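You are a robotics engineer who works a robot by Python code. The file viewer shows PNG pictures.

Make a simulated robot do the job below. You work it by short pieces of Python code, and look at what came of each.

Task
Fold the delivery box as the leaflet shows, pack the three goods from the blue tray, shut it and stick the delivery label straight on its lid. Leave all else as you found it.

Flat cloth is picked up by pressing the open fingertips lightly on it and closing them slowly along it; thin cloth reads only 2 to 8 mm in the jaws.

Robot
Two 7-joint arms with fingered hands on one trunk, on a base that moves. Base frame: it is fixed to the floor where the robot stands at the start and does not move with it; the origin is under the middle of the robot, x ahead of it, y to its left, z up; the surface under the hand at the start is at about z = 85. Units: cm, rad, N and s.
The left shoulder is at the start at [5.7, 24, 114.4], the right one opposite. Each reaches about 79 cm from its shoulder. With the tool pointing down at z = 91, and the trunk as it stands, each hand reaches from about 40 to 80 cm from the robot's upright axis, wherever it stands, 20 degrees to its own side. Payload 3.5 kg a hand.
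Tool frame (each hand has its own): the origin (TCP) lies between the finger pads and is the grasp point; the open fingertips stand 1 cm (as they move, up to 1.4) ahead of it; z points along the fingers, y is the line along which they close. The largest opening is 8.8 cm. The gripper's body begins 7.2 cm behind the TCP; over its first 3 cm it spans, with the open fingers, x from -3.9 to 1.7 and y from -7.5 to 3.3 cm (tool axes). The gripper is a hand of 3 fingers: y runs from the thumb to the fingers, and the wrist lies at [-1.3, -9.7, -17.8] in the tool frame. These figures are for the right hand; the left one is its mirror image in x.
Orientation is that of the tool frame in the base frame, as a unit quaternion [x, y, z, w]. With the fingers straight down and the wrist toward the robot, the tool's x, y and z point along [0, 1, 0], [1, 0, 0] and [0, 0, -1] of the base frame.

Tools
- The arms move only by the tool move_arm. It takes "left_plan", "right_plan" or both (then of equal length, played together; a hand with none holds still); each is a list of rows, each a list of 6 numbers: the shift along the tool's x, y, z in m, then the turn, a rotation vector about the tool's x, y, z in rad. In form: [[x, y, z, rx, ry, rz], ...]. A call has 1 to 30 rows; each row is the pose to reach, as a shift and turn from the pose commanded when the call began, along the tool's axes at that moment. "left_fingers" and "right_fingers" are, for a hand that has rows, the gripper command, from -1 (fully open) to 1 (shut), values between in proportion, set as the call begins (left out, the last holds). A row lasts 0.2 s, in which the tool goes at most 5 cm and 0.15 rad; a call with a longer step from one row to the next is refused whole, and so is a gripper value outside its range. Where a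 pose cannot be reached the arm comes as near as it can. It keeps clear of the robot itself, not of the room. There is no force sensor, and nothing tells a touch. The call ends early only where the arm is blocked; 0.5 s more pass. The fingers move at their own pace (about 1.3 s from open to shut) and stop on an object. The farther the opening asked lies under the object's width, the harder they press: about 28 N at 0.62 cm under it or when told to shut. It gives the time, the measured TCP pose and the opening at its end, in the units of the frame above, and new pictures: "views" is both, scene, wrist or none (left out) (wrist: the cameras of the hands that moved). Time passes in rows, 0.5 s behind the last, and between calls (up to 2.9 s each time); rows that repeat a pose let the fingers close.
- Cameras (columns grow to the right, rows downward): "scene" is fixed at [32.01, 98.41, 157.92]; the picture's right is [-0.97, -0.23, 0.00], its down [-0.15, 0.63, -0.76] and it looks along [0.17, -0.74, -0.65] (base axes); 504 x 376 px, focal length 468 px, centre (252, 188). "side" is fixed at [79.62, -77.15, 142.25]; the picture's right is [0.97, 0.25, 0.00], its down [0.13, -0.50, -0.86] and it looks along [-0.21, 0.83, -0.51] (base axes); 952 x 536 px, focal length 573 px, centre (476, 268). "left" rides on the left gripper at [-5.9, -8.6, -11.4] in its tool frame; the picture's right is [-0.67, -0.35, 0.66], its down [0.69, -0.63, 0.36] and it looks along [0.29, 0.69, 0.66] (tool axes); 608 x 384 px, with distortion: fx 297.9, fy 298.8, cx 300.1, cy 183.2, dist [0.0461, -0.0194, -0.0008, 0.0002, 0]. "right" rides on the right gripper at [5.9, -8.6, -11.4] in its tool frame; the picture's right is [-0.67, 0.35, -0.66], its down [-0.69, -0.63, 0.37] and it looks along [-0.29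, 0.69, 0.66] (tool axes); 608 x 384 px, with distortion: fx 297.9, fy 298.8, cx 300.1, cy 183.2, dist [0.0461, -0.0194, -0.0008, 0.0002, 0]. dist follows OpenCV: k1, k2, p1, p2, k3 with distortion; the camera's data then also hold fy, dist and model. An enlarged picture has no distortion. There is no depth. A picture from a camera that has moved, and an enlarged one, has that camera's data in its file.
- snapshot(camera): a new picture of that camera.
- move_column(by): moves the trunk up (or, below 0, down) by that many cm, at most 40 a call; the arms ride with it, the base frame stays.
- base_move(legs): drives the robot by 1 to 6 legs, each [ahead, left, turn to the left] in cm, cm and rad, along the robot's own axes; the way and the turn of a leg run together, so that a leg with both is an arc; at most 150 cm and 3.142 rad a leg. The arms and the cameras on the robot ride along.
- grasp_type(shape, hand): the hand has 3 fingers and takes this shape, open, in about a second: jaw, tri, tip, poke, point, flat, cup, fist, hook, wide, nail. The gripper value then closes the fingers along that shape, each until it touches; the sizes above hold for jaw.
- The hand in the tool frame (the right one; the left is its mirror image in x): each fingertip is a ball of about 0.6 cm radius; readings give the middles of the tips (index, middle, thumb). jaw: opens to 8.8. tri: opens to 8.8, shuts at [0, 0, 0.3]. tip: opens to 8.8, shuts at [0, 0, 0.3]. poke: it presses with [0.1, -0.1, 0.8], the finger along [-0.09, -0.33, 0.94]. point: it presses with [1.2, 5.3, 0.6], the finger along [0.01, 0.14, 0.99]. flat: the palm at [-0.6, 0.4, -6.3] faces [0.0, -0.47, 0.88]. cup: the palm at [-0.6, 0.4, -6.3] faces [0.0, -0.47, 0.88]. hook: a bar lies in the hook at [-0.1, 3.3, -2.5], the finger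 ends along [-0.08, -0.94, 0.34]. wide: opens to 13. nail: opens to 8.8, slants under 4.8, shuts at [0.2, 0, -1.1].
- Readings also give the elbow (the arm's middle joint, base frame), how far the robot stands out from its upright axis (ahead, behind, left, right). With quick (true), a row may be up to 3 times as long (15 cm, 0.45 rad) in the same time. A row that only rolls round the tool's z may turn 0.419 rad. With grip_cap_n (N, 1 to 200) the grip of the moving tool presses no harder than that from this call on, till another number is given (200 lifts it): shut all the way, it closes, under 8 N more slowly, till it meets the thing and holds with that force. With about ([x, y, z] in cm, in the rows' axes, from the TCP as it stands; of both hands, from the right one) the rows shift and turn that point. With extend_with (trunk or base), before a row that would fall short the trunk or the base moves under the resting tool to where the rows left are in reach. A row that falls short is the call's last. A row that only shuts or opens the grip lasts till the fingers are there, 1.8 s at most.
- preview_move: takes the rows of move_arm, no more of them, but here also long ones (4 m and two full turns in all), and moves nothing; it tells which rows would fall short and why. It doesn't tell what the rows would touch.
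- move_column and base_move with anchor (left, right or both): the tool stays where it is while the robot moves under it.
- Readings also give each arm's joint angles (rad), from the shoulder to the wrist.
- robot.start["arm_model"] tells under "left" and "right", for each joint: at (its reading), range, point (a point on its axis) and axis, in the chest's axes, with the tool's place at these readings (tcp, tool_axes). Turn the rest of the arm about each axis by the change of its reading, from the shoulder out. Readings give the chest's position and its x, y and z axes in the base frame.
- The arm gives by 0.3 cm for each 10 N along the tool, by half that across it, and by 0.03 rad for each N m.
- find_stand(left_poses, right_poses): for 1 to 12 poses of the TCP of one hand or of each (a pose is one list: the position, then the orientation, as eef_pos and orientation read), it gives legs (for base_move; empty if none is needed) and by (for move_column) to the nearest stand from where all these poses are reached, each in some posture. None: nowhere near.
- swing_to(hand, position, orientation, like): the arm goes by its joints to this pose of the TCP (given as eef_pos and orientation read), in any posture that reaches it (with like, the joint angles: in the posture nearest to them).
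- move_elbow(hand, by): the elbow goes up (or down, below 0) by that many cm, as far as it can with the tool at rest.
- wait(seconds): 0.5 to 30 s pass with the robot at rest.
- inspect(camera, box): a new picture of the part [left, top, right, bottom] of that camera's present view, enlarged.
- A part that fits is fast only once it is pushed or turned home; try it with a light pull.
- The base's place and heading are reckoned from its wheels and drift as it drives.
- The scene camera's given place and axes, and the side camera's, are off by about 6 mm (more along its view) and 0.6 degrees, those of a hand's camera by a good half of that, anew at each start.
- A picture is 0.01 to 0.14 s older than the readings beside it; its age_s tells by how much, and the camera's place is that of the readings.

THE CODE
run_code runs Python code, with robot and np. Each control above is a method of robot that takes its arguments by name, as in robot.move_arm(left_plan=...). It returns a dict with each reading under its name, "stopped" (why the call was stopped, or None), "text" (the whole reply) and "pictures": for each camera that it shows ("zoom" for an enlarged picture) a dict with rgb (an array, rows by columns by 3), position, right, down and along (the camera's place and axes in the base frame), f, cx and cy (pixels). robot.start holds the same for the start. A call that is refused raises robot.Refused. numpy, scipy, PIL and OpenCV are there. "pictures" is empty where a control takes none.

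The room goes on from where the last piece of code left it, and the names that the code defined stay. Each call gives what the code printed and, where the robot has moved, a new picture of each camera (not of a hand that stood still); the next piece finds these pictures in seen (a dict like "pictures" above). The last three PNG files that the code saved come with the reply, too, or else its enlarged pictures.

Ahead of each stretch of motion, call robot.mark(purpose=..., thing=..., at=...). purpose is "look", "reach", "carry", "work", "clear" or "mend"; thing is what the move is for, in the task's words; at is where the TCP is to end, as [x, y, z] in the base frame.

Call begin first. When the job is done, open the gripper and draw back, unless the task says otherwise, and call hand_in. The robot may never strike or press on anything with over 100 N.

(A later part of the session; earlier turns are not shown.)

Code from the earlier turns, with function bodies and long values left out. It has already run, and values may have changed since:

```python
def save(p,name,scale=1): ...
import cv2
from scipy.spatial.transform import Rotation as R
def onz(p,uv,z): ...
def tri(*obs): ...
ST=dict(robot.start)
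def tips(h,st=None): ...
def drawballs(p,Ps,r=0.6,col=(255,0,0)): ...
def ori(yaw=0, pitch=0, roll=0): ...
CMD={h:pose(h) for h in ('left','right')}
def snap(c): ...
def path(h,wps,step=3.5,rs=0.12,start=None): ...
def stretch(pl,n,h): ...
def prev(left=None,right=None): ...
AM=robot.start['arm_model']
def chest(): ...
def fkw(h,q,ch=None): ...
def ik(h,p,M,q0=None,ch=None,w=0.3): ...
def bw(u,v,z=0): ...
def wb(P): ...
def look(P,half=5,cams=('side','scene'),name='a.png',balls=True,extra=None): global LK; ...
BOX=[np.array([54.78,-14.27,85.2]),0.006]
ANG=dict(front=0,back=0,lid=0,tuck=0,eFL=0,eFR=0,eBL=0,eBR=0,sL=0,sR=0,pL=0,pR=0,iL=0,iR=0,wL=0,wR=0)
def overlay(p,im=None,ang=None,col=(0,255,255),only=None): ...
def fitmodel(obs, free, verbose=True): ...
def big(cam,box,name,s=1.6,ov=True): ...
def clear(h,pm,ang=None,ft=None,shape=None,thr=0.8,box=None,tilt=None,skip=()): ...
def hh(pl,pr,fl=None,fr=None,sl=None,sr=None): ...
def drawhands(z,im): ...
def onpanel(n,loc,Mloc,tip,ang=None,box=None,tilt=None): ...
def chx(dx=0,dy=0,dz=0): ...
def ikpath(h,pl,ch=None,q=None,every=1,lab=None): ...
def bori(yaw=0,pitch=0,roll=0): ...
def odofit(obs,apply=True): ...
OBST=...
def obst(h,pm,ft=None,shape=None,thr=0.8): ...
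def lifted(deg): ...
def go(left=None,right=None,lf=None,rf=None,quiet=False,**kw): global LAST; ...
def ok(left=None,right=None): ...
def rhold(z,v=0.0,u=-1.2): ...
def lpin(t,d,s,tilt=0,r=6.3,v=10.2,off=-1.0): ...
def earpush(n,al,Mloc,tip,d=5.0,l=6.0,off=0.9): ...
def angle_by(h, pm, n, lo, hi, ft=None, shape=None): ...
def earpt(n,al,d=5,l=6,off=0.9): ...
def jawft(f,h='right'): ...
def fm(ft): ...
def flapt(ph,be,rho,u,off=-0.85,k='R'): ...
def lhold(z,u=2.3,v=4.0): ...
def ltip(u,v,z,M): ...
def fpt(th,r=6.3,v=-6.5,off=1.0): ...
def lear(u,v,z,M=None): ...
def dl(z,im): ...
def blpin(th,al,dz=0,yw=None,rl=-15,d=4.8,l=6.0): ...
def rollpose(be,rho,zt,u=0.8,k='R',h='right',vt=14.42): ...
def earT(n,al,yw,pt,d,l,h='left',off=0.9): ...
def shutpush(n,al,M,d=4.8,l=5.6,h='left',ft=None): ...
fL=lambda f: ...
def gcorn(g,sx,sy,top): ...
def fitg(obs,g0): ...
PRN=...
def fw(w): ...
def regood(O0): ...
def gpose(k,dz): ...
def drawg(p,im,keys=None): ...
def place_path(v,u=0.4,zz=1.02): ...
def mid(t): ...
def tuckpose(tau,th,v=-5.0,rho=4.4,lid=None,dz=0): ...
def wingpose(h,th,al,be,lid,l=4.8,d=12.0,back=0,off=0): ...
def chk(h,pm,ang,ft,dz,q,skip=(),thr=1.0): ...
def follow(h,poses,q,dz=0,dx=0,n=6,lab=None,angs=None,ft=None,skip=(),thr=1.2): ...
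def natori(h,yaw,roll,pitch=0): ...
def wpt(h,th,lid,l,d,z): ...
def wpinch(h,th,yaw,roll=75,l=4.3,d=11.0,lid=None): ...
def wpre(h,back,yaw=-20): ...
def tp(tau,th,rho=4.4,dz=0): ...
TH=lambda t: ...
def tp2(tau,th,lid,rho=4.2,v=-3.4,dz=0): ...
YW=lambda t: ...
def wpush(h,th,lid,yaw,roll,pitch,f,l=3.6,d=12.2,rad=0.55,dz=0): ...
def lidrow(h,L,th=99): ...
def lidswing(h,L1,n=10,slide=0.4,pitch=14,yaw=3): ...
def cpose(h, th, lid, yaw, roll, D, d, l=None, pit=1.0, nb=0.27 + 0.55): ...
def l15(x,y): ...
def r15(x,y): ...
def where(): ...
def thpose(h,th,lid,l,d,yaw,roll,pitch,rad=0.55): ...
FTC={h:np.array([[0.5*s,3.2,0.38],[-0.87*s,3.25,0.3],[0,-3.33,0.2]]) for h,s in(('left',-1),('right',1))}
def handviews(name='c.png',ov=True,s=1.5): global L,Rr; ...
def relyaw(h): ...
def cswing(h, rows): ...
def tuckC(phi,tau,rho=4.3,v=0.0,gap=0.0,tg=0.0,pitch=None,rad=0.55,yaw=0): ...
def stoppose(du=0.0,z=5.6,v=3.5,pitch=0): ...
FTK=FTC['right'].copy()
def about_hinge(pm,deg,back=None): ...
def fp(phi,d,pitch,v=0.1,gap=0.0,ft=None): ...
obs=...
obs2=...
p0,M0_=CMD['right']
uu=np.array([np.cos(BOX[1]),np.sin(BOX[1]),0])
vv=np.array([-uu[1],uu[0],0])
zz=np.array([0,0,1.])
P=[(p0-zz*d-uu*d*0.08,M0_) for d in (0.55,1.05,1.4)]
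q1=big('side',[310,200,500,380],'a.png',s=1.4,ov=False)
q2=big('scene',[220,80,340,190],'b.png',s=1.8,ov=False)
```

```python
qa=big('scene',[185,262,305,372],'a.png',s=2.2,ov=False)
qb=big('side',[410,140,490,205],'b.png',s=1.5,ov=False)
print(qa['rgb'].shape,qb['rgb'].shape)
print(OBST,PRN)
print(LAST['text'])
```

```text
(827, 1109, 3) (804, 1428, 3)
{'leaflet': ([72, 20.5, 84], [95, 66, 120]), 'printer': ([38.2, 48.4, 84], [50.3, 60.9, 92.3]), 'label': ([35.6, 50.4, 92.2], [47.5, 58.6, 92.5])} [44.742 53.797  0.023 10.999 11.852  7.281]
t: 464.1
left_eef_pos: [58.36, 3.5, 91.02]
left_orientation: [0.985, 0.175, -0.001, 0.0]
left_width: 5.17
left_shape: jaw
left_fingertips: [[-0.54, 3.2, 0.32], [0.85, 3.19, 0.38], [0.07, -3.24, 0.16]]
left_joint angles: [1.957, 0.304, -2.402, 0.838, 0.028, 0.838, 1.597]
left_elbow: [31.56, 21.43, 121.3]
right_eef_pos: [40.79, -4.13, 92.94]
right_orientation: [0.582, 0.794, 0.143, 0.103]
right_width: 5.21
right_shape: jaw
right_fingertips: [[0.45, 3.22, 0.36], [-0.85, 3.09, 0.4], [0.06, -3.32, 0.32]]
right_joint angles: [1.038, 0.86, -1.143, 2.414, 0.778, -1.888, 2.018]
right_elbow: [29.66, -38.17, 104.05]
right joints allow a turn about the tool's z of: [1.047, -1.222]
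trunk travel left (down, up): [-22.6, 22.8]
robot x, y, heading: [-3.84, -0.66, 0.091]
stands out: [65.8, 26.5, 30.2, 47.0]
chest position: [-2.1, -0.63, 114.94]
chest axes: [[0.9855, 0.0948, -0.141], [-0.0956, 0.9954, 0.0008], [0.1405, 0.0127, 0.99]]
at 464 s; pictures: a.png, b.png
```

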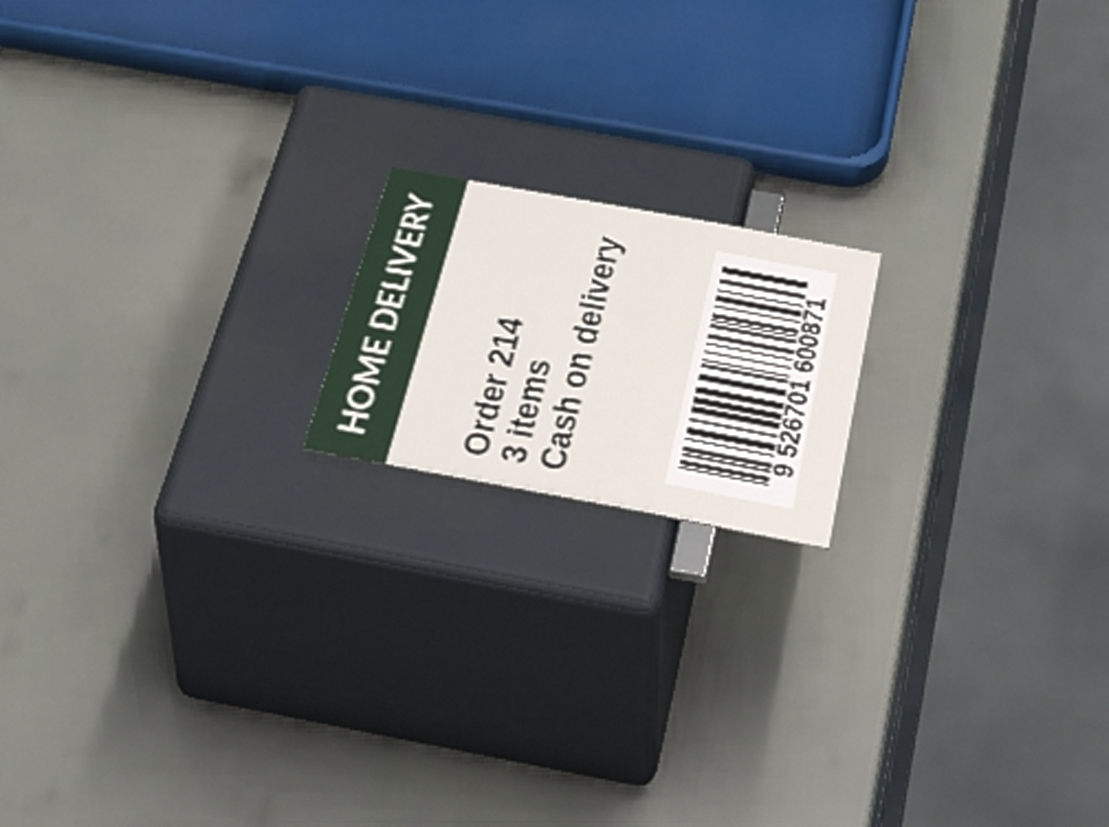

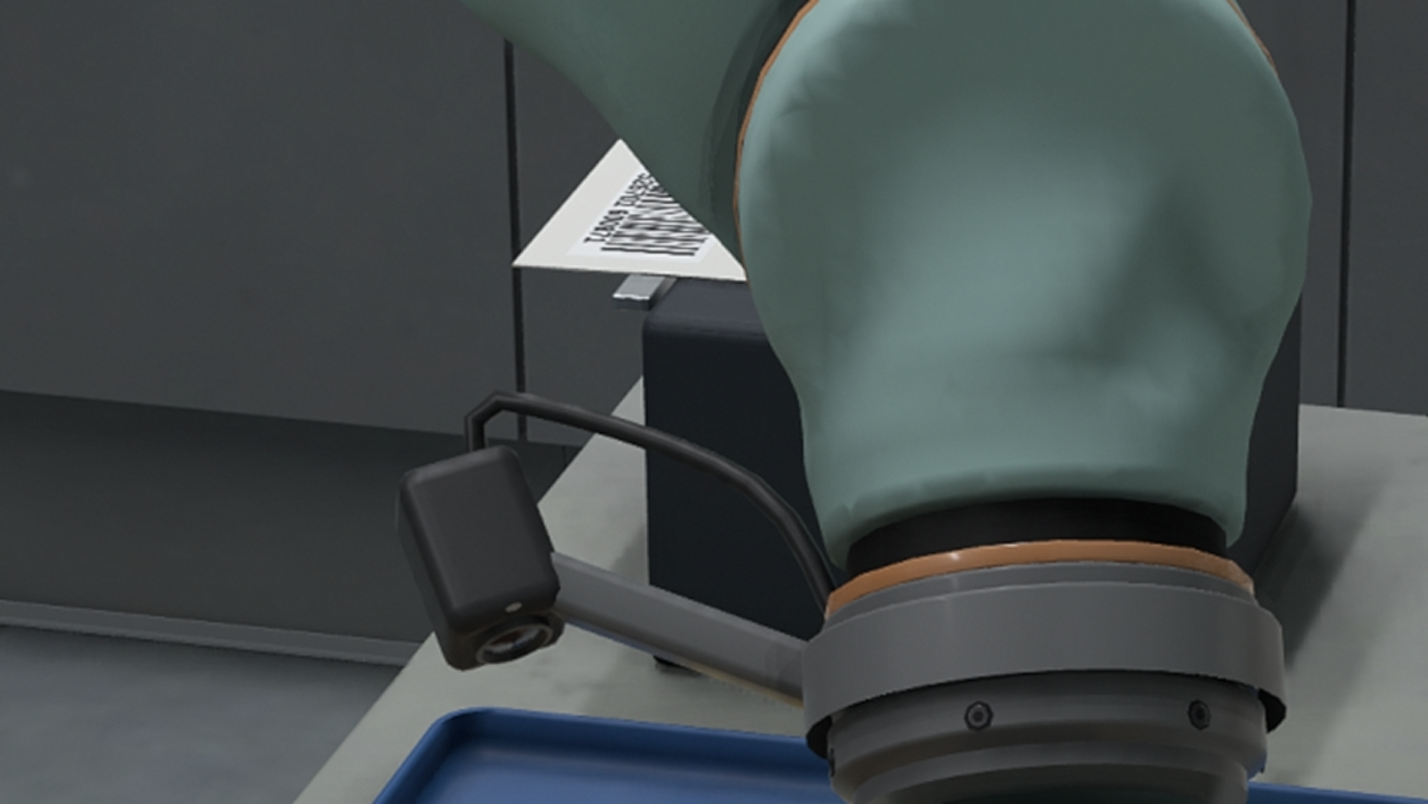

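```python
A,ra=tri((qa,(881,254)),(qb,(512,265))); B,rb=tri((qa,(829,547)),(qb,(620,139)))
print(A,ra,B,rb)
print('bar',tri((qa,(784,194)),(qb,(613,295))))
for z in (92.3,92.5):
    C=np.array([onz(qa,uv,z) for uv in [(881,254),(829,547),(305,449),(392,167)]]); print(z,np.round(C,2).tolist(),np.round(np.linalg.norm(C-np.roll(C,1,0),axis=1),2))
    print(' bar',np.round([onz(qa,uv,z-0.1) for uv in [(784,194),(707,573),(671,568),(753,190)]],2).tolist())
print(np.round(AM['left']['range'],2))
q=np.array(ST['left_joint angles'])
qs={'cur':q,'nat':np.array([-1.038,0.86,1.143,2.0,-0.778,-1.0,-2.018])}
print(np.round(robot.start['left_joint angles'],2),np.round(robot.start['right_joint angles'],2))
```

```text
[36.147 49.827 92.373] [0.03 0.03] [36.019 57.442 92.389] [0.05 0.05]
bar (array([38.6  , 48.692, 92.387]), array([0.03, 0.03]))
92.3 [[36.13, 49.76, 92.3], [35.98, 57.37, 92.3], [47.41, 57.55, 92.3], [47.58, 49.89, 92.3]] [11.45  7.61 11.44  7.66]
 bar [[38.59, 48.54, 92.2], [38.37, 58.48, 92.2], [39.14, 58.54, 92.2], [39.31, 48.59, 92.2]]
92.5 [[36.11, 49.91, 92.5], [35.97, 57.49, 92.5], [47.37, 57.68, 92.5], [47.53, 50.04, 92.5]] [11.42  7.59 11.4   7.64]
 bar [[38.57, 48.69, 92.4], [38.35, 58.6, 92.4], [39.11, 58.66, 92.4], [39.28, 48.74, 92.4]]
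[[-1.15  2.97]
 [-0.4   2.57]
 [-2.57  2.57]
 [ 0.03  2.51]
 [-2.86  2.86]
 [-2.86  2.86]
 [-3.    3.  ]]
[ 0.23  1.44  0.19  2.24  1.71 -1.65  1.22] [ 2.03  0.83 -1.36  2.21 -2.42  1.89 -1.91]
at 464 s; pictures: none, as the robot has not moved
```

```python
LABC=np.array([41.77,53.70,92.38]); LYAW=0.8
def pickpose(pitch,back=0,dz=0,x=37.05):
    M=ori(LYAW,pitch,0); return (np.array([x,53.64,92.38+dz])-M[:,2]*back,M)
def laypose(pitch,h,u=-4.4):
    return (bw(u,0,8.1+h) if True else None,bori(0,pitch))
pL=CMD['left']
for pt in (90,80,70):
    wps=[(pL[0]+[0,3,9],pL[1]),((45,30,104),ori(-35,30)),((31,48,100),ori(-5,pt-10)),pickpose(pt,5),pickpose(pt)]
    print('pitch',pt)
    r=prev(left=[(np.array(w[0],float),w[1]) for w in wps])
    q=follow('left',[(np.array(w[0],float),w[1]) for w in wps],np.array(ST['left_joint angles']))
```

```text
pitch 90
every row is in reach
left fingertips at the last pose, as now bent (base frame): [[37.4, 53.2, 95.5], [37.5, 54.6, 95.5], [37.3, 53.8, 89.0]]
   [12.2  6.4 14.8] [ 2.12  0.43 -2.43  0.92 -0.01  0.98  1.59] e0.00 elb [ 30.  23. 127.] wd 55 
   [ 4.7 32.4 18.8] [ 1.93  1.72 -2.05  2.06  0.28  0.11  1.35] e0.00 elb [  7.  51. 126.] wd 35 
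   [-4.8 53.2 14.8] [ 1.06  1.81 -2.1   1.99  0.86  2.08 -0.85] e0.00 elb [  2.  53. 120.] wd 37 
   [-2.4 58.4  7.2] [ 0.74  1.45 -1.88  1.51  0.68  2.58 -1.09] e0.00 elb [  7.  53. 110.] wd 47 
   [ 2.4 57.3  7.2] [ 0.88  1.36 -1.97  1.4   0.87  2.46 -0.96] e0.00 elb [ 10.  52. 110.] wd 49 
pitch 80
every row is in reach
left fingertips at the last pose, as now bent (base frame): [[37.9, 53.2, 95.4], [38.0, 54.6, 95.4], [36.7, 53.8, 89.0]]
   [12.2  6.4 14.8] [ 2.12  0.43 -2.43  0.92 -0.01  0.98  1.59] e0.00 elb [ 30.  23. 127.] wd 55 
   [ 4.7 32.4 18.8] [ 1.93  1.72 -2.05  2.06  0.28  0.11  1.35] e0.00 elb [  7.  51. 126.] wd 35 
   [-4.8 53.2 14.8] [ 1.06  1.95 -2.04  2.08  1.03  1.71 -0.64] e0.00 elb [ -1.  53. 123.] wd 35 
   [-2.4 58.3  8. ] [ 0.84  1.59 -1.98  1.67  0.91  2.25 -0.87] e0.00 elb [  5.  53. 115.] wd 44 
   [ 2.4 57.3  7.2] [ 0.93  1.49 -1.99  1.55  1.05  2.13 -0.77] e0.00 elb [  8.  53. 113.] wd 46 
pitch 70
every row is in reach
left fingertips at the last pose, as now bent (base frame): [[38.5, 53.2, 95.2], [38.5, 54.6, 95.2], [36.1, 53.8, 89.1]]
   [12.2  6.4 14.8] [ 2.12  0.43 -2.43  0.92 -0.01  0.98  1.59] e0.00 elb [ 30.  23. 127.] wd 55 
   [ 4.7 32.4 18.8] [ 1.93  1.72 -2.05  2.06  0.28  0.11  1.35] e0.00 elb [  7.  51. 126.] wd 35 
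   [-4.8 53.2 14.8] [ 1.2   2.08 -2.08  2.15  1.17  1.34 -0.46] e0.00 elb [ -4.  52. 125.] wd 33 
   [-2.2 58.3  8.9] [ 1.03  1.72 -2.13  1.8   1.08  1.93 -0.69] e0.00 elb [  4.  53. 119.] wd 41 
   [ 2.4 57.3  7.2] [ 1.07  1.59 -2.11  1.67  1.19  1.87 -0.64] e0.00 elb [  7.  53. 116.] wd 44
at 464 s; pictures: scene, side
```

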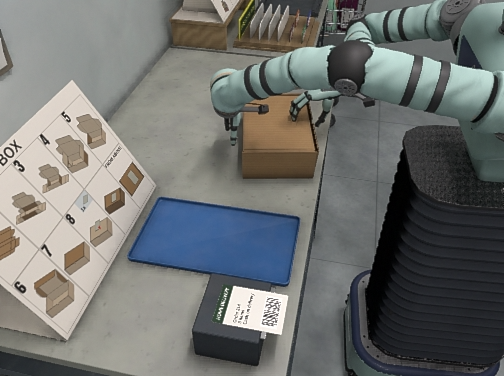

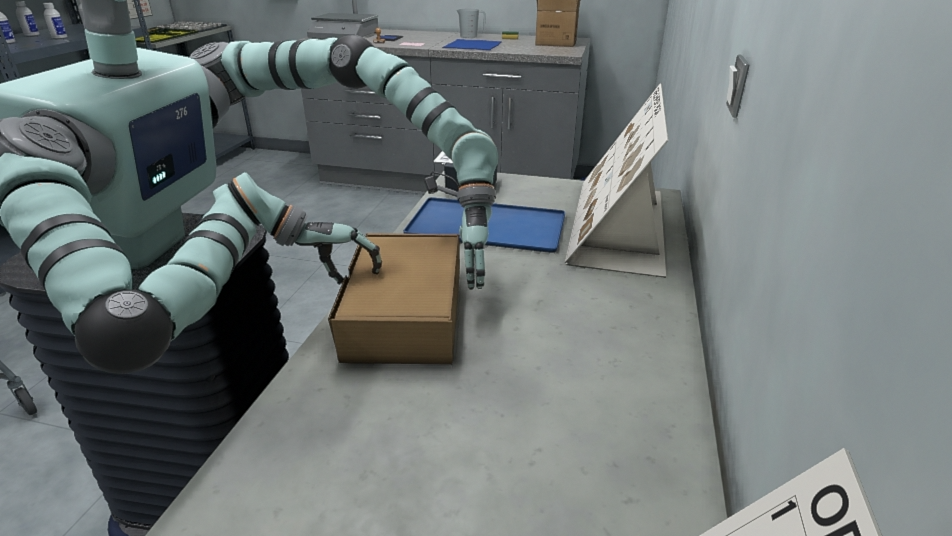

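```python
ANG['lid']=87.6; ANG['tuck']=90
FS={h:jawft(1,h) for h in('left','right')}
def laypose(pitch,h,u=-4.4,yaw=0,v=0):
    M=bori(yaw,pitch); return (bw(u,v,8.15+h)-M[:,2]*0.3,M)
for pt in (40,50,60,70,80):
    for h in (1.3,1.6,2,2.5,3):
        print(pt,h,clear('left',laypose(pt,h),ft=FS['left'],thr=0.5), '| open:',clear('left',laypose(pt,h),ft=jawft(0.6,'left'),thr=0.3))
for pt in (50,65):
    wps=[(pL[0]+[0,3,9],pL[1]),((45,30,104),ori(-35,30)),((31,48,100),ori(-5,70)),pickpose(80,5),pickpose(80),pickpose(75,3,5),((38,25,103),ori(0,pt+5)),laypose(pt,8),laypose(pt,2)]
    W=[(np.array(w[0],float),w[1]) for w in wps]
    r=prev(left=W)
    q=follow('left',W,np.array(ST['left_joint angles']))
```

```text
40 1.3 tip2-lid 0.3 | open: th-lid 0.3, tip2-lid -0.3
40 1.6  | open: tip2-lid 0.0
40 2  | open: 
40 2.5  | open: 
40 3  | open: 
50 1.3 th-lid 0.5, tip2-lid 0.2 | open: th-lid -0.1, tip2-lid -0.5
50 1.6 tip2-lid 0.5 | open: th-lid 0.2, tip2-lid -0.2
50 2  | open: tip2-lid 0.2
50 2.5  | open: 
50 3  | open: 
60 1.3 th-lid 0.2, tip2-lid 0.1 | open: th-lid -0.4, tip2-lid -0.6
60 1.6 tip2-lid 0.4 | open: th-lid -0.1, tip2-lid -0.3
60 2  | open: tip2-lid 0.1
60 2.5  | open: 
60 3  | open: 
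70 1.3 th-front 0.4, th-lid -0.0, tip2-lid 0.0, th-tuck 0.3 | open: th-front -0.0, th-lid -0.7, tip2-lid -0.6, th-tuck -0.1
70 1.6 th-lid 0.3, tip2-lid 0.3 | open: th-front 0.3, th-lid -0.4, tip2-lid -0.4, th-tuck 0.2
70 2  | open: th-lid 0.0, tip2-lid -0.0
70 2.5  | open: 
70 3  | open: 
80 1.3 th-front -0.4, th-lid -0.6, tip2-lid 0.0, th-tuck -0.4 | open: th-front -0.7, th-lid -0.8, tip2-lid -0.6, th-tuck -0.8
80 1.6 th-front -0.2, th-lid -0.3, tip2-lid 0.3, th-tuck -0.1 | open: th-front -0.5, th-lid -0.8, tip2-lid -0.5, th-tuck -0.6
80 2 th-front 0.1, th-lid 0.1, th-tuck 0.3 | open: th-front -0.1, th-lid -0.4, tip2-lid -0.1, th-tuck -0.2
80 2.5 th-front 0.5 | open: th-front 0.3, th-lid 0.1
80 3  | open: 
left hand would fall short: row 7, 8, 9 (row 7: joint 4 at its end (1 is at the shoulder); short by 7.8 cm and 0.105 rad; the last pose is in reach with the trunk moved by 5.0 cm; with extend_with the robot looks for a place from which the rows are in reach)
left fingertips at the last pose, as now bent (base frame): [[45.9, -3.6, 97.7], [45.6, -2.2, 97.7], [41.6, -4.0, 92.8]]
   [12.2  6.4 14.8] [ 2.12  0.43 -2.43  0.92 -0.01  0.98  1.59] e0.00 elb [ 30.  23. 127.] wd 55 
   [ 4.7 32.4 18.8] [ 1.93  1.72 -2.05  2.06  0.28  0.11  1.35] e0.00 elb [  7.  51. 126.] wd 35 
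   [-4.8 53.2 14.8] [ 1.06  1.95 -2.04  2.08  1.03  1.71 -0.64] e0.00 elb [ -1.  53. 123.] wd 35 
   [-2.4 58.3  8. ] [ 0.84  1.59 -1.98  1.67  0.91  2.25 -0.87] e0.00 elb [  5.  53. 115.] wd 44 
   [ 2.4 57.3  7.2] [ 0.93  1.49 -1.99  1.55  1.05  2.13 -0.77] e0.00 elb [  8.  53. 113.] wd 46 
   [-0.4 57.9 13. ] [ 1.04  1.77 -2.03  1.83  1.1   1.89 -0.67] e0.00 elb [  3.  53. 120.] wd 40 
   [-3.3 29.2 17.8] [ 1.88  1.2  -2.53  2.47  1.68  2.14 -1.45] e3.86 elb [ 21.  45. 124.] wd 25 
   [-4.6 -0.  16.3] [ 2.16  0.11 -1.92  1.89  2.82  2.52 -1.66] e0.00 elb [ 29.  13. 126.] wd 39 
   [-4.6 -0.  10.3] [ 2.04  0.   -2.02  1.79  2.76  2.53 -1.59] e0.00 elb [ 29.  11. 121.] wd 41 
left hand would fall short: row 8, 9 (row 8: the arm would meet the robot's body; short by 7.8 cm and 0.087 rad; another posture of the arm reaches the last pose; with extend_with the robot looks for a place from which the rows are in reach)
left fingertips at the last pose, as now bent (base frame): [[45.2, -3.8, 98.2], [45.0, -2.4, 98.2], [42.3, -3.8, 92.4]]
   [12.2  6.4 14.8] [ 2.12  0.43 -2.43  0.92 -0.01  0.98  1.59] e0.00 elb [ 30.  23. 127.] wd 55 
   [ 4.7 32.4 18.8] [ 1.93  1.72 -2.05  2.06  0.28  0.11  1.35] e0.00 elb [  7.  51. 126.] wd 35 
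   [-4.8 53.2 14.8] [ 1.06  1.95 -2.04  2.08  1.03  1.71 -0.64] e0.00 elb [ -1.  53. 123.] wd 35 
   [-2.4 58.3  8. ] [ 0.84  1.59 -1.98  1.67  0.91  2.25 -0.87] e0.00 elb [  5.  53. 115.] wd 44 
   [ 2.4 57.3  7.2] [ 0.93  1.49 -1.99  1.55  1.05  2.13 -0.77] e0.00 elb [  8.  53. 113.] wd 46 
   [-0.4 57.9 13. ] [ 1.04  1.77 -2.03  1.83  1.1   1.89 -0.67] e0.00 elb [  3.  53. 120.] wd 40 
   [-3.3 29.2 17.8] [ 1.78  1.08 -2.53  2.47  1.02  2.81 -2.04] e0.92 elb [ 23.  44. 122.] wd 25 
   [-4.7  0.  16.3] [ 1.27  0.14 -1.45  1.82  1.17  2.81 -2.92] e0.00 elb [ 28.  21. 102.] wd 41 
   [-4.7  0.  10.3] [ 1.24  0.12 -1.58  1.69  1.19  2.82 -2.75] e0.00 elb [ 27.  21. 100.] wd 43
at 464 s; pictures: scene, side
```

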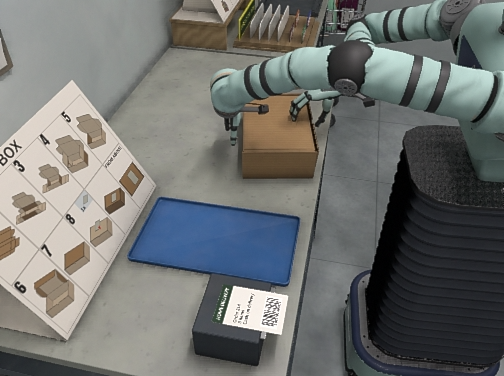

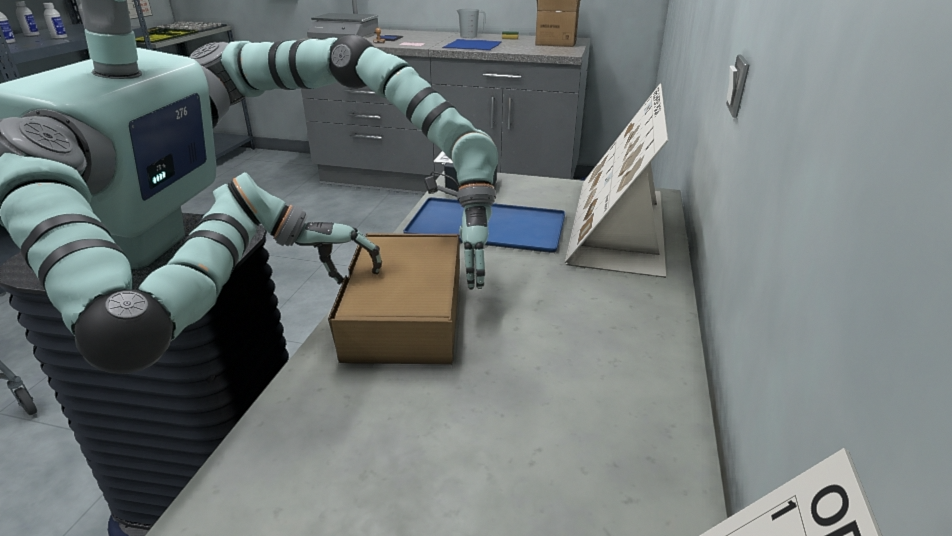

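```python
def chstand(x,y,th,dz=0):
    c,C=chest(); x0=np.array(ST['robot x, y, heading']); Rz=R.from_euler('z',th-x0[2]).as_matrix()
    return (Rz@(c-[x0[0],x0[1],0])+[x,y,dz],Rz@C)
def best(h,pm,ch,seeds):
    out=[]
    rg=np.array(AM[h]['range'])
    for s in seeds:
        q,e=ik(h,pm[0],pm[1],np.array(s,float),ch,w=0.2)
        for _ in range(2): q,e=ik(h,pm[0],pm[1],q,ch,w=0.1)
        J=fkw(h,q,ch)[2]
        out.append((round(e,2),np.round(q,2).tolist(),'wd %.0f'%np.linalg.norm(J[5]-J[1]),'elb',np.round(J[3]).tolist()))
    return out
def rpress(u,v,yaw=55,pitch=10,h=0):
    M=bori(yaw,pitch); return (bw(u,v,8.15+0.88+h),M)
sL=[[0.93,1.49,-1.99,1.55,1.05,2.13,-0.77]]; sR=[[1.038,0.86,-1.143,2.414,0.778,-1.888,2.018]]
for st in [(-8,-15,0.09),(-10,-22,0.09),(-8,-22,0.2),(-6,-24,0.3),(-10,-16,0.0),(-12,-12,0.09),(-8,-28,0.3),(-6,-20,0.45)]:
    ch=chstand(*st); print(st)
    print('  L',best('left',laypose(60,2),ch,sL)); print('  L',best('left',laypose(65,8),ch,sL))
    print('  R',best('right',rpress(3.5,0),ch,sR))
```

```text
(-8, -15, 0.09)
  L [(np.float64(0.0), [1.22, 0.6, -1.57, 2.0, 1.64, 2.42, -2.29], 'wd 36', 'elb', [23.0, 20.0, 104.0])]
  L [(np.float64(0.0), [1.24, 0.64, -1.47, 2.09, 1.58, 2.43, -2.43], 'wd 34', 'elb', [23.0, 21.0, 105.0])]
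  R [(np.float64(0.0), [1.26, 0.28, -0.68, 1.15, 1.47, -1.24, 0.06], 'wd 52', 'elb', [30.0, -35.0, 104.0])]
(-10, -22, 0.09)
  L [(np.float64(0.0), [1.34, 0.81, -1.73, 2.04, 1.84, 2.27, -1.97], 'wd 36', 'elb', [20.0, 18.0, 109.0])]
  L [(np.float64(0.0), [1.42, 0.87, -1.68, 2.13, 1.79, 2.33, -2.08], 'wd 33', 'elb', [20.0, 19.0, 112.0])]
  R [(np.float64(0.0), [1.46, 0.03, -0.62, 0.65, 1.44, -1.11, -0.17], 'wd 57', 'elb', [27.0, -33.0, 108.0])]
(-8, -22, 0.2)
  L [(np.float64(0.0), [1.36, 0.7, -1.72, 2.02, 1.85, 2.22, -1.97], 'wd 36', 'elb', [19.0, 18.0, 109.0])]
  L [(np.float64(0.0), [1.44, 0.75, -1.68, 2.11, 1.81, 2.29, -2.08], 'wd 34', 'elb', [19.0, 19.0, 111.0])]
  R [(np.float64(0.0), [1.3, 0.28, -0.74, 1.09, 1.4, -1.16, 0.15], 'wd 53', 'elb', [32.0, -37.0, 105.0])]
(-6, -24, 0.3)
  L [(np.float64(0.0), [1.38, 0.67, -1.74, 2.02, 1.88, 2.14, -1.91], 'wd 36', 'elb', [18.0, 18.0, 109.0])]
  L [(np.float64(0.0), [1.46, 0.72, -1.7, 2.11, 1.85, 2.2, -2.0], 'wd 34', 'elb', [18.0, 19.0, 112.0])]
  R [(np.float64(0.0), [1.26, 0.43, -0.81, 1.3, 1.35, -1.15, 0.36], 'wd 50', 'elb', [36.0, -40.0, 105.0])]
(-10, -16, 0.0)
  L [(np.float64(0.0), [1.23, 0.73, -1.59, 2.04, 1.66, 2.45, -2.25], 'wd 36', 'elb', [23.0, 20.0, 106.0])]
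  L [(np.float64(0.0), [1.25, 0.77, -1.49, 2.13, 1.59, 2.47, -2.4], 'wd 34', 'elb', [23.0, 21.0, 107.0])]
  R [(np.float64(0.0), [1.41, 0.05, -0.59, 0.75, 1.48, -1.2, -0.2], 'wd 57', 'elb', [26.0, -32.0, 107.0])]
(-12, -12, 0.09)
  L [(np.float64(0.0), [1.36, 0.5, -1.63, 1.81, 1.85, 2.34, -2.12], 'wd 41', 'elb', [21.0, 19.0, 107.0])]
  L [(np.float64(0.0), [1.43, 0.54, -1.58, 1.9, 1.78, 2.41, -2.25], 'wd 39', 'elb', [22.0, 20.0, 109.0])]
  R [(np.float64(0.0), [1.28, 0.26, -0.56, 0.96, 1.52, -1.27, -0.14], 'wd 55', 'elb', [26.0, -32.0, 105.0])]
(-8, -28, 0.3)
  L [(np.float64(0.0), [1.42, 0.76, -1.78, 1.98, 1.99, 1.97, -1.72], 'wd 37', 'elb', [15.0, 16.0, 111.0])]
  L [(np.float64(0.0), [1.5, 0.82, -1.75, 2.06, 1.96, 2.03, -1.8], 'wd 35', 'elb', [15.0, 17.0, 114.0])]
  R [(np.float64(0.0), [1.35, 0.27, -0.77, 1.0, 1.36, -1.1, 0.21], 'wd 54', 'elb', [33.0, -39.0, 106.0])]
(-6, -20, 0.45)
  L [(np.float64(0.0), [1.42, 0.4, -1.7, 1.85, 1.97, 2.03, -1.9], 'wd 40', 'elb', [16.0, 18.0, 107.0])]
  L [(np.float64(0.0), [1.51, 0.44, -1.66, 1.93, 1.94, 2.11, -1.99], 'wd 38', 'elb', [16.0, 19.0, 110.0])]
  R [(np.float64(0.0), [1.09, 0.78, -0.78, 1.63, 1.37, -1.15, 0.51], 'wd 44', 'elb', [39.0, -41.0, 105.0])]
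at 464 s; pictures: none, as the robot has not moved
```

```python
pR=CMD['right']; pL=CMD['left']
PR=[(pR[0]+zz*0.7,pR[1]),(pR[0]+zz*2.2-uu*0.3,pR[1]),(pR[0]+zz*4.5-uu*0.3,pR[1])]
PL=[(pL[0]+zz*2+vv*0.2,pL[1]),(pL[0]+zz*5+vv*0.8,pL[1]),(pL[0]+zz*8+vv*2.5-uu*0.5,pL[1])]
print(ok(left=PL,right=PR))
robot.mark(purpose='clear',thing='box lid',at=[float(x) for x in PR[-1][0]])
go(left=PL,right=PR)
q1=big('side',[310,200,500,380],'a.png',s=1.4,ov=False)
q2=big('scene',[220,80,340,190],'b.png',s=1.8,ov=False)
```

```text
every row is in reach
left fingertips at the last pose, as now bent (base frame): [[58.0, 2.6, 98.6], [59.3, 3.1, 98.5], [56.3, 8.9, 98.7]]
right fingertips at the last pose, as now bent (base frame): [[43.4, -2.7, 98.0], [43.8, -4.1, 98.0], [37.7, -5.1, 95.9]]
True
NOTE ["left joints allow a turn about the tool's z of: [0.349, -0.698]", "right joints allow a turn about the tool's z of: [0.349, -5.585]"]
left at [57.55  5.71 98.98] err [ 0.27 -0.02 -0.02] rot [-0.     0.002  0.002] w 5.17 q [2.093, 0.492, -2.276, 1.018, -0.199, 0.881, 1.726] elb [29.9, 25.26, 127.12]
   tips [[58.14, 2.52, 98.66], [59.45, 3.01, 98.6], [56.5, 8.78, 98.82]]
right at [40.6  -4.22 97.44] err [0.08 0.19 0.04] rot [ 0.001 -0.002 -0.001] w 5.29 q [1.133, 0.88, -1.059, 2.47, 0.993, -2.004, 2.068] elb [31.16, -37.73, 106.52]
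   tips [[43.56, -2.8, 98.27], [43.84, -4.13, 98.25], [37.71, -5.07, 96.0]]
at 466 s; pictures: scene, right, left, side, a.png, b.png
```

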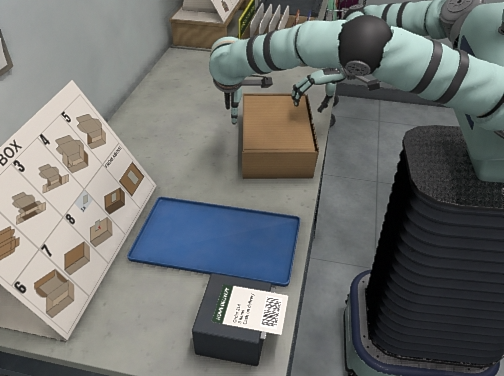

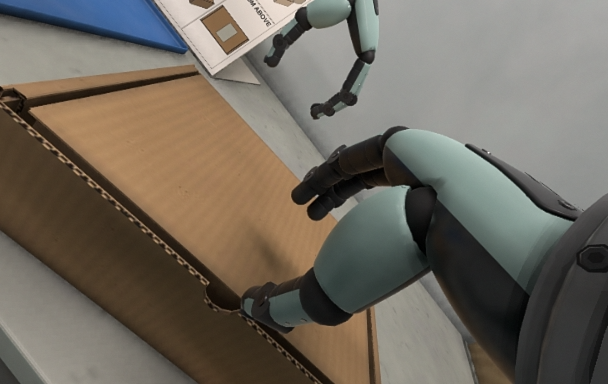

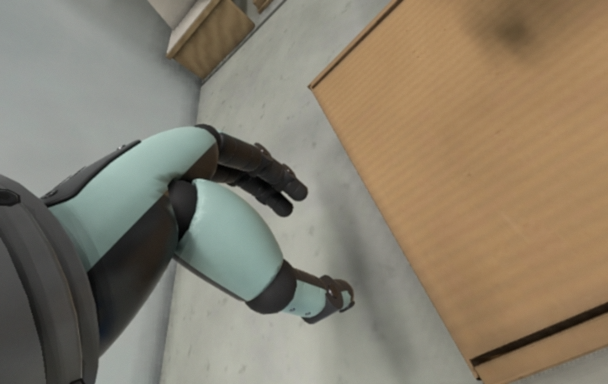

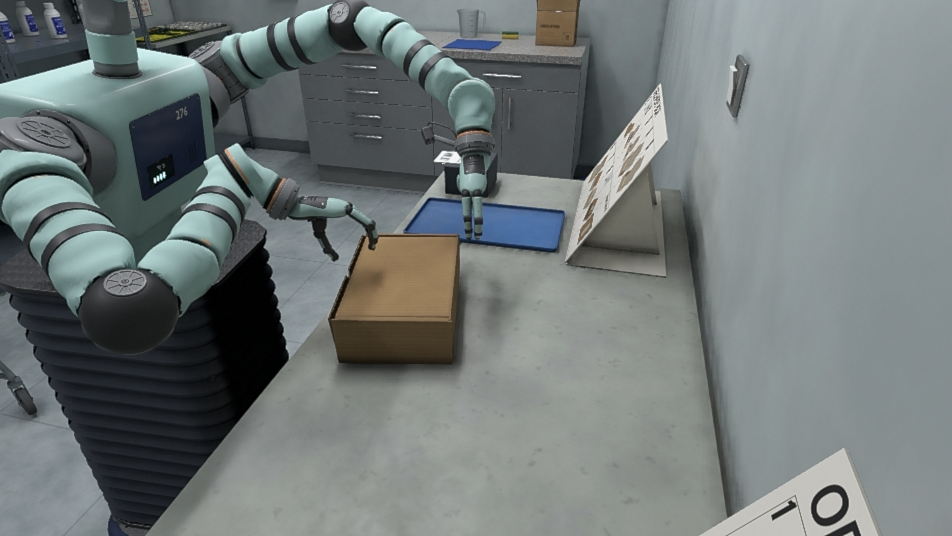

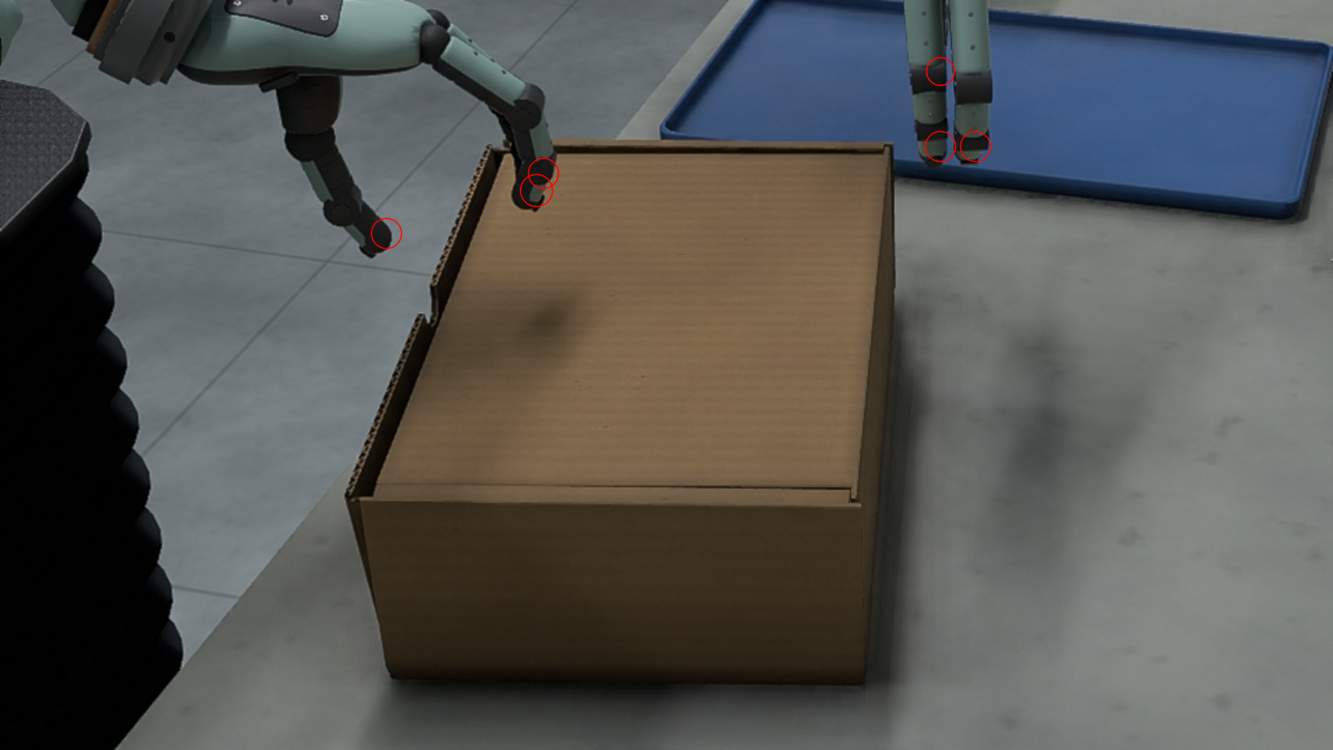

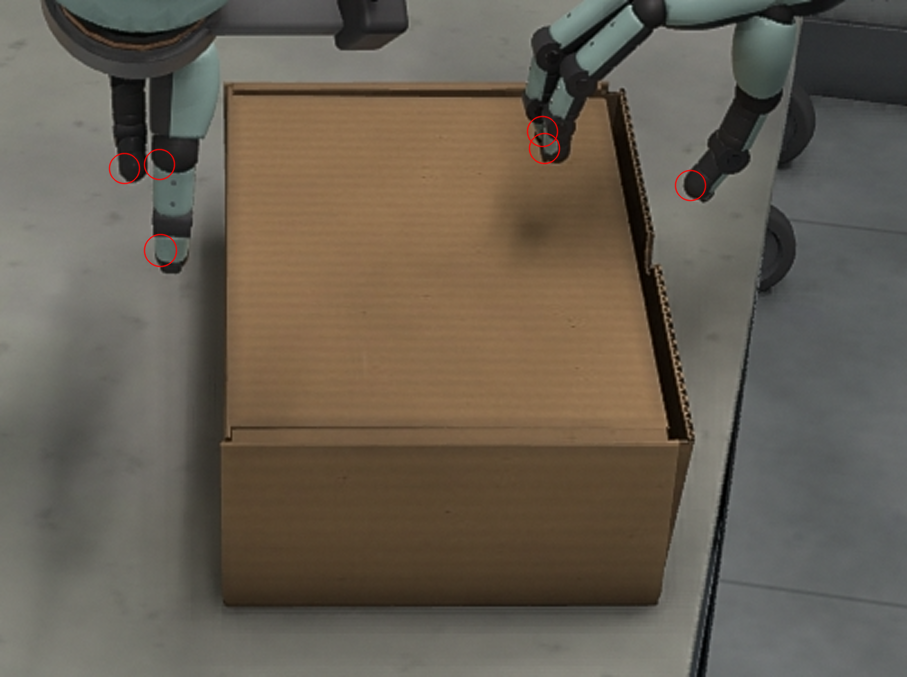

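```python
cs={'FR':((381,484),(608,97)),'BR':((858,486),(228,96)),'BL':((884,154),(228,428)),'FL':((509,153),(667,427))}
LIDC={}
for k,(a,b) in cs.items():
    X,r=tri((q1,a),(q2,b)); LIDC[k]=X; print(k,np.round(X,2),r,np.round(wb(X),2))
cc=np.mean(list(LIDC.values()),0); d=(LIDC['BL']+LIDC['FL']-LIDC['BR']-LIDC['FR']); print('centre',cc,np.round(wb(cc),2),'yaw',np.degrees(np.arctan2(-d[0],d[1])),np.degrees(BOX[1]))
STAND=(-8,-22,0.2)
def fromstand(pm,st):
    x0=np.array(ST['robot x, y, heading']); Rz=R.from_euler('z',x0[2]-st[2]).as_matrix()
    return (Rz@(pm[0]-[st[0],st[1],0])+[x0[0],x0[1],0],Rz@pm[1])
wait=fromstand((np.array([46,-20,101.]),bori(40,10)),STAND); print(wait[0])
PR=path('right',[(CMD['right'][0]+[2.5,0,3],None),wait],step=2,rs=0.06)
PL=path('left',[((52,18,102),ori(-55,12)),((43,35,103),ori(-28,38)),((33,49,99),ori(-5,68)),pickpose(80,5)],step=4,rs=0.13)
print(len(PL),len(PR)); print(ok(left=PL,right=PR))
for pm in PL: 
    o=obst('left',pm,FTC['left'],thr=2)+clear('left',pm,ft=FTC['left'],thr=2)
    if o: print(np.round(pm[0],1),o)
print([hh(a,b,FTC['left'],FTK) for a,b in zip(PL,stretch(PR,len(PL),'right'))][:8])
```

```text
FR [ 42.62 -16.7   92.96] [0.14 0.14] [ -8.45 -12.45   7.76]
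BR [ 59.14 -12.8   93.09] [0.02 0.02] [  8.53 -12.48   7.89]
BL [53.19 11.6  93.06] [0.04 0.04] [ 8.39 12.63  7.86]
FL [36.91  7.68 92.97] [0.07 0.07] [-8.35 12.59  7.77]
centre [47.966 -2.553 93.019] [0.03 0.07 7.82] yaw 13.4371061436363 13.395900127161445
[ 50.057  -4.546 101.   ]
18 12
every row is in reach
left fingertips at the last pose, as now bent (base frame): [[33.0, 53.1, 96.3], [33.1, 54.5, 96.3], [31.8, 53.7, 89.9]]
right fingertips at the last pose, as now bent (base frame): [[52.0, -1.5, 101.2], [53.0, -2.6, 101.2], [48.0, -6.6, 100.0]]
True
['f0/f0 13.1', 'f0/f0 13.3', 'f0/f0 14.7', 'f0/f0 16.8', 'f0/f0 19.1', 'f0/f0 21.8', 'f0/f0 24.7', 'f0/f0 27.6']
at 466 s; pictures: scene, side
```

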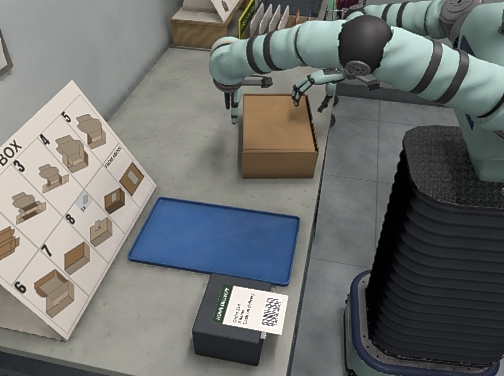

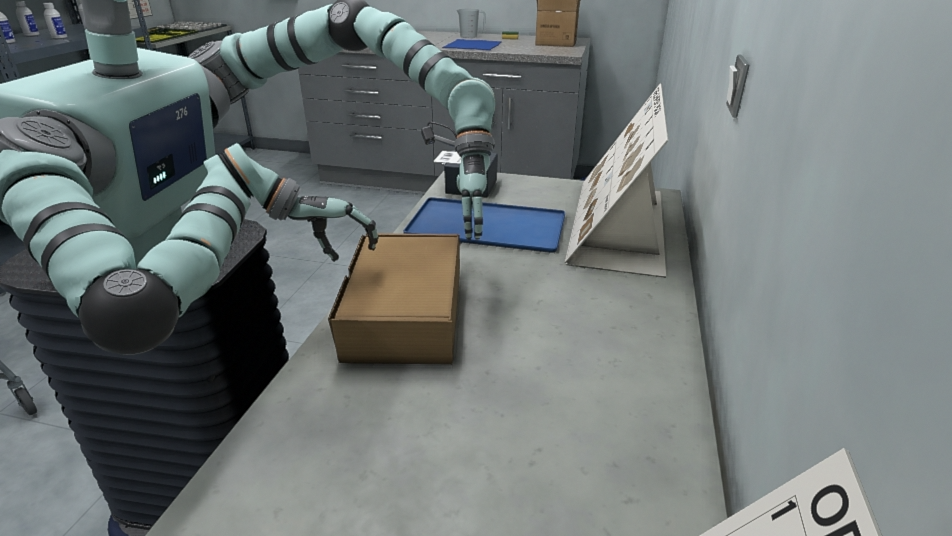

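```python
robot.mark(purpose='reach',thing='delivery label',at=[float(x) for x in PL[-1][0]])
go(left=PL,right=PR,lf=0.35)
look(np.array([36.5,53.6,92.4]),half=9,name='a.png')
L=snap('left'); save(cv2.resize(drawballs(L,tips('left')),None,fx=2,fy=2,interpolation=cv2.INTER_CUBIC),'b.png')
```

```text
NOTE ["left joints allow a turn about the tool's z of: [2.793, -0.873]", "right joints allow a turn about the tool's z of: [1.396, -1.92]"]
left at [32.1  53.58 93.22] err [-0.03  0.01 -0.03] rot [ 0.002 -0.001 -0.003] w 2.76 q [-0.365, 0.843, 0.185, 1.662, 0.344, 0.929, 0.094] elb [-12.69, 45.24, 97.07]
   tips [[32.8, 53.06, 95.21], [32.69, 54.49, 95.09], [32.02, 53.64, 91.25]]
right at [ 50.06  -4.39 101.02] err [0.   0.16 0.02] rot [ 0.003  0.003 -0.002] w 5.29 q [1.253, 1.026, -0.904, 1.96, 1.454, -1.173, 0.834] elb [30.68, -40.61, 112.3]
   tips [[52.01, -1.63, 101.27], [52.9, -2.65, 101.27], [47.82, -6.7, 100.13]]
at 471 s; pictures: scene, right, left, side, a.png, b.png
```

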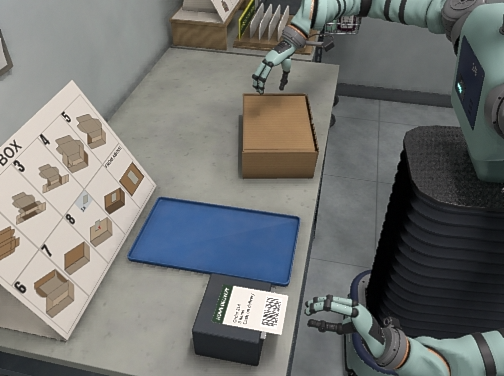

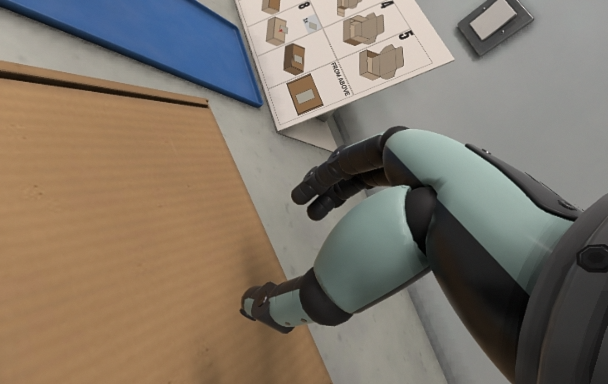

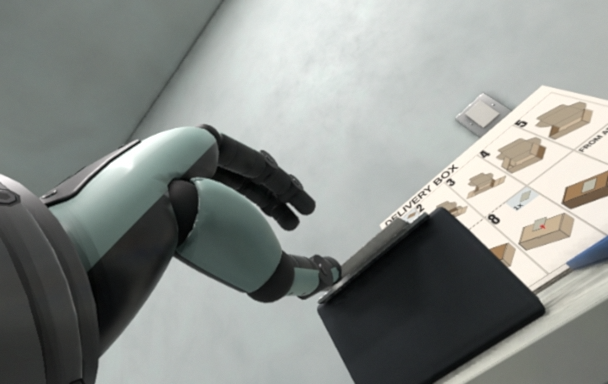

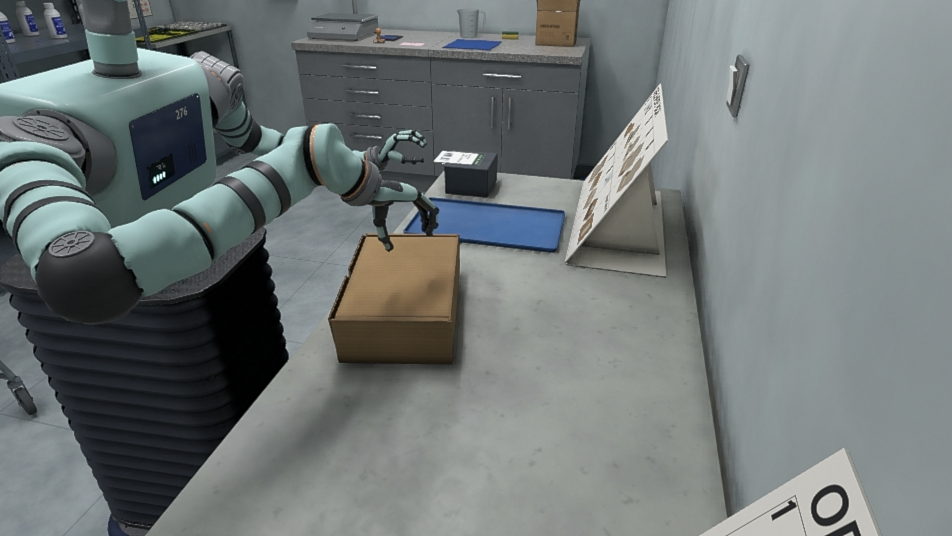

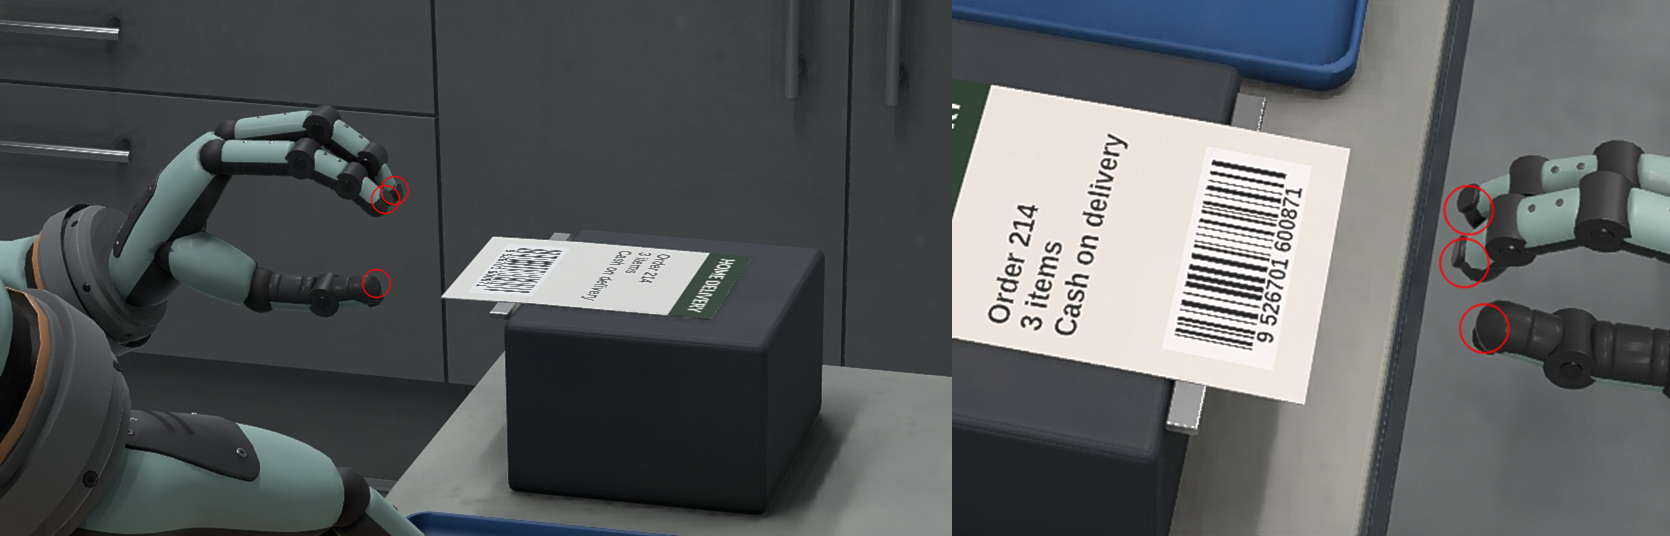

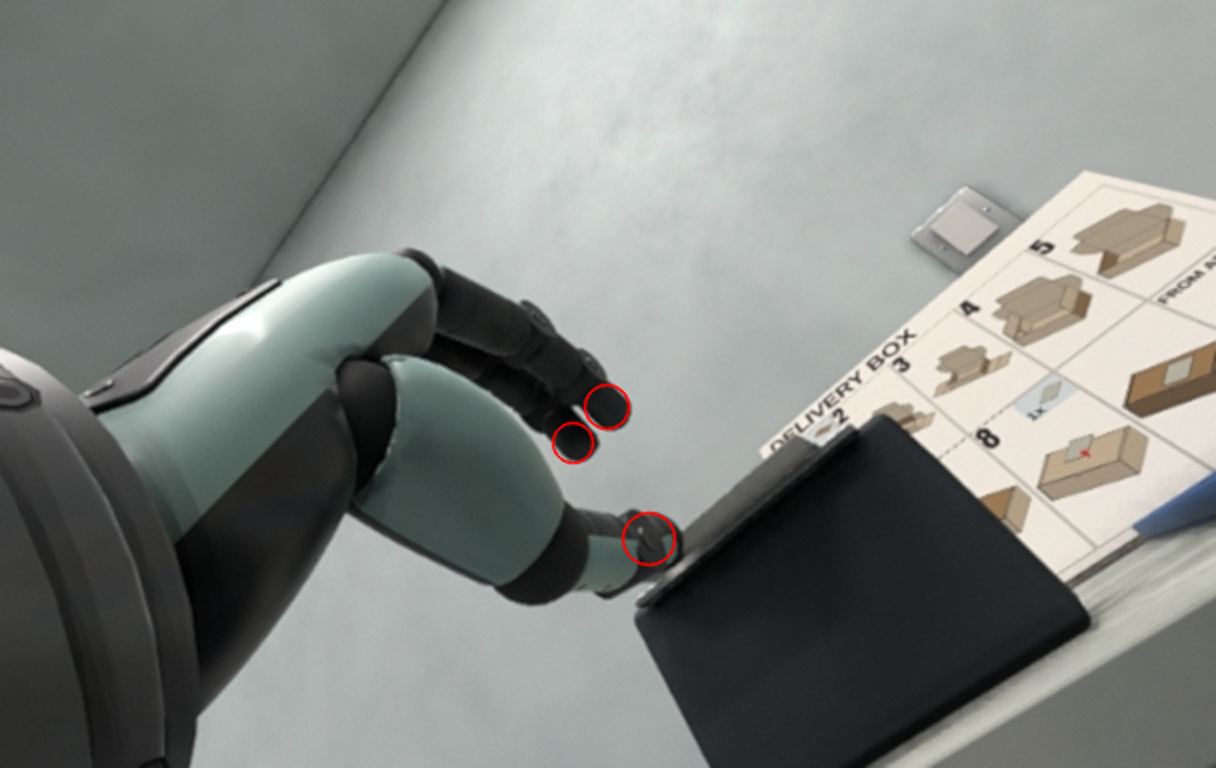

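```python
tgt=pickpose(80,0,0.05,x=37.28)
mid=(tgt[0]+[-2.3,0,0.15],tgt[1])
PL=[mid,(tgt[0]+[-0.7,0,0.03],tgt[1]),tgt]
print(ok(left=PL))
robot.mark(purpose='reach',thing='delivery label',at=[float(x) for x in tgt[0]])
go(left=PL)
look(np.array([37.5,53.6,92.4]),half=7,name='a.png')
L=snap('left'); save(cv2.resize(drawballs(L,tips('left')),None,fx=2,fy=2,interpolation=cv2.INTER_CUBIC),'b.png')
```

```text
every row is in reach
left fingertips at the last pose, as now bent (base frame): [[38.0, 53.2, 94.3], [37.9, 54.6, 94.3], [37.2, 53.8, 90.3]]
True
NOTE ["left joints allow a turn about the tool's z of: [2.967, -0.873]"]
left at [37.28 53.69 92.22] err [ 0.    0.05 -0.21] rot [ 0.001  0.002 -0.002] w 2.76 q [-0.183, 0.84, 0.106, 1.538, 0.335, 0.888, 0.101] elb [-7.9, 45.75, 95.12]
   tips [[37.99, 53.18, 94.21], [37.88, 54.61, 94.08], [37.19, 53.75, 90.25]]
at 472 s; pictures: scene, left, side, a.png, b.png
```

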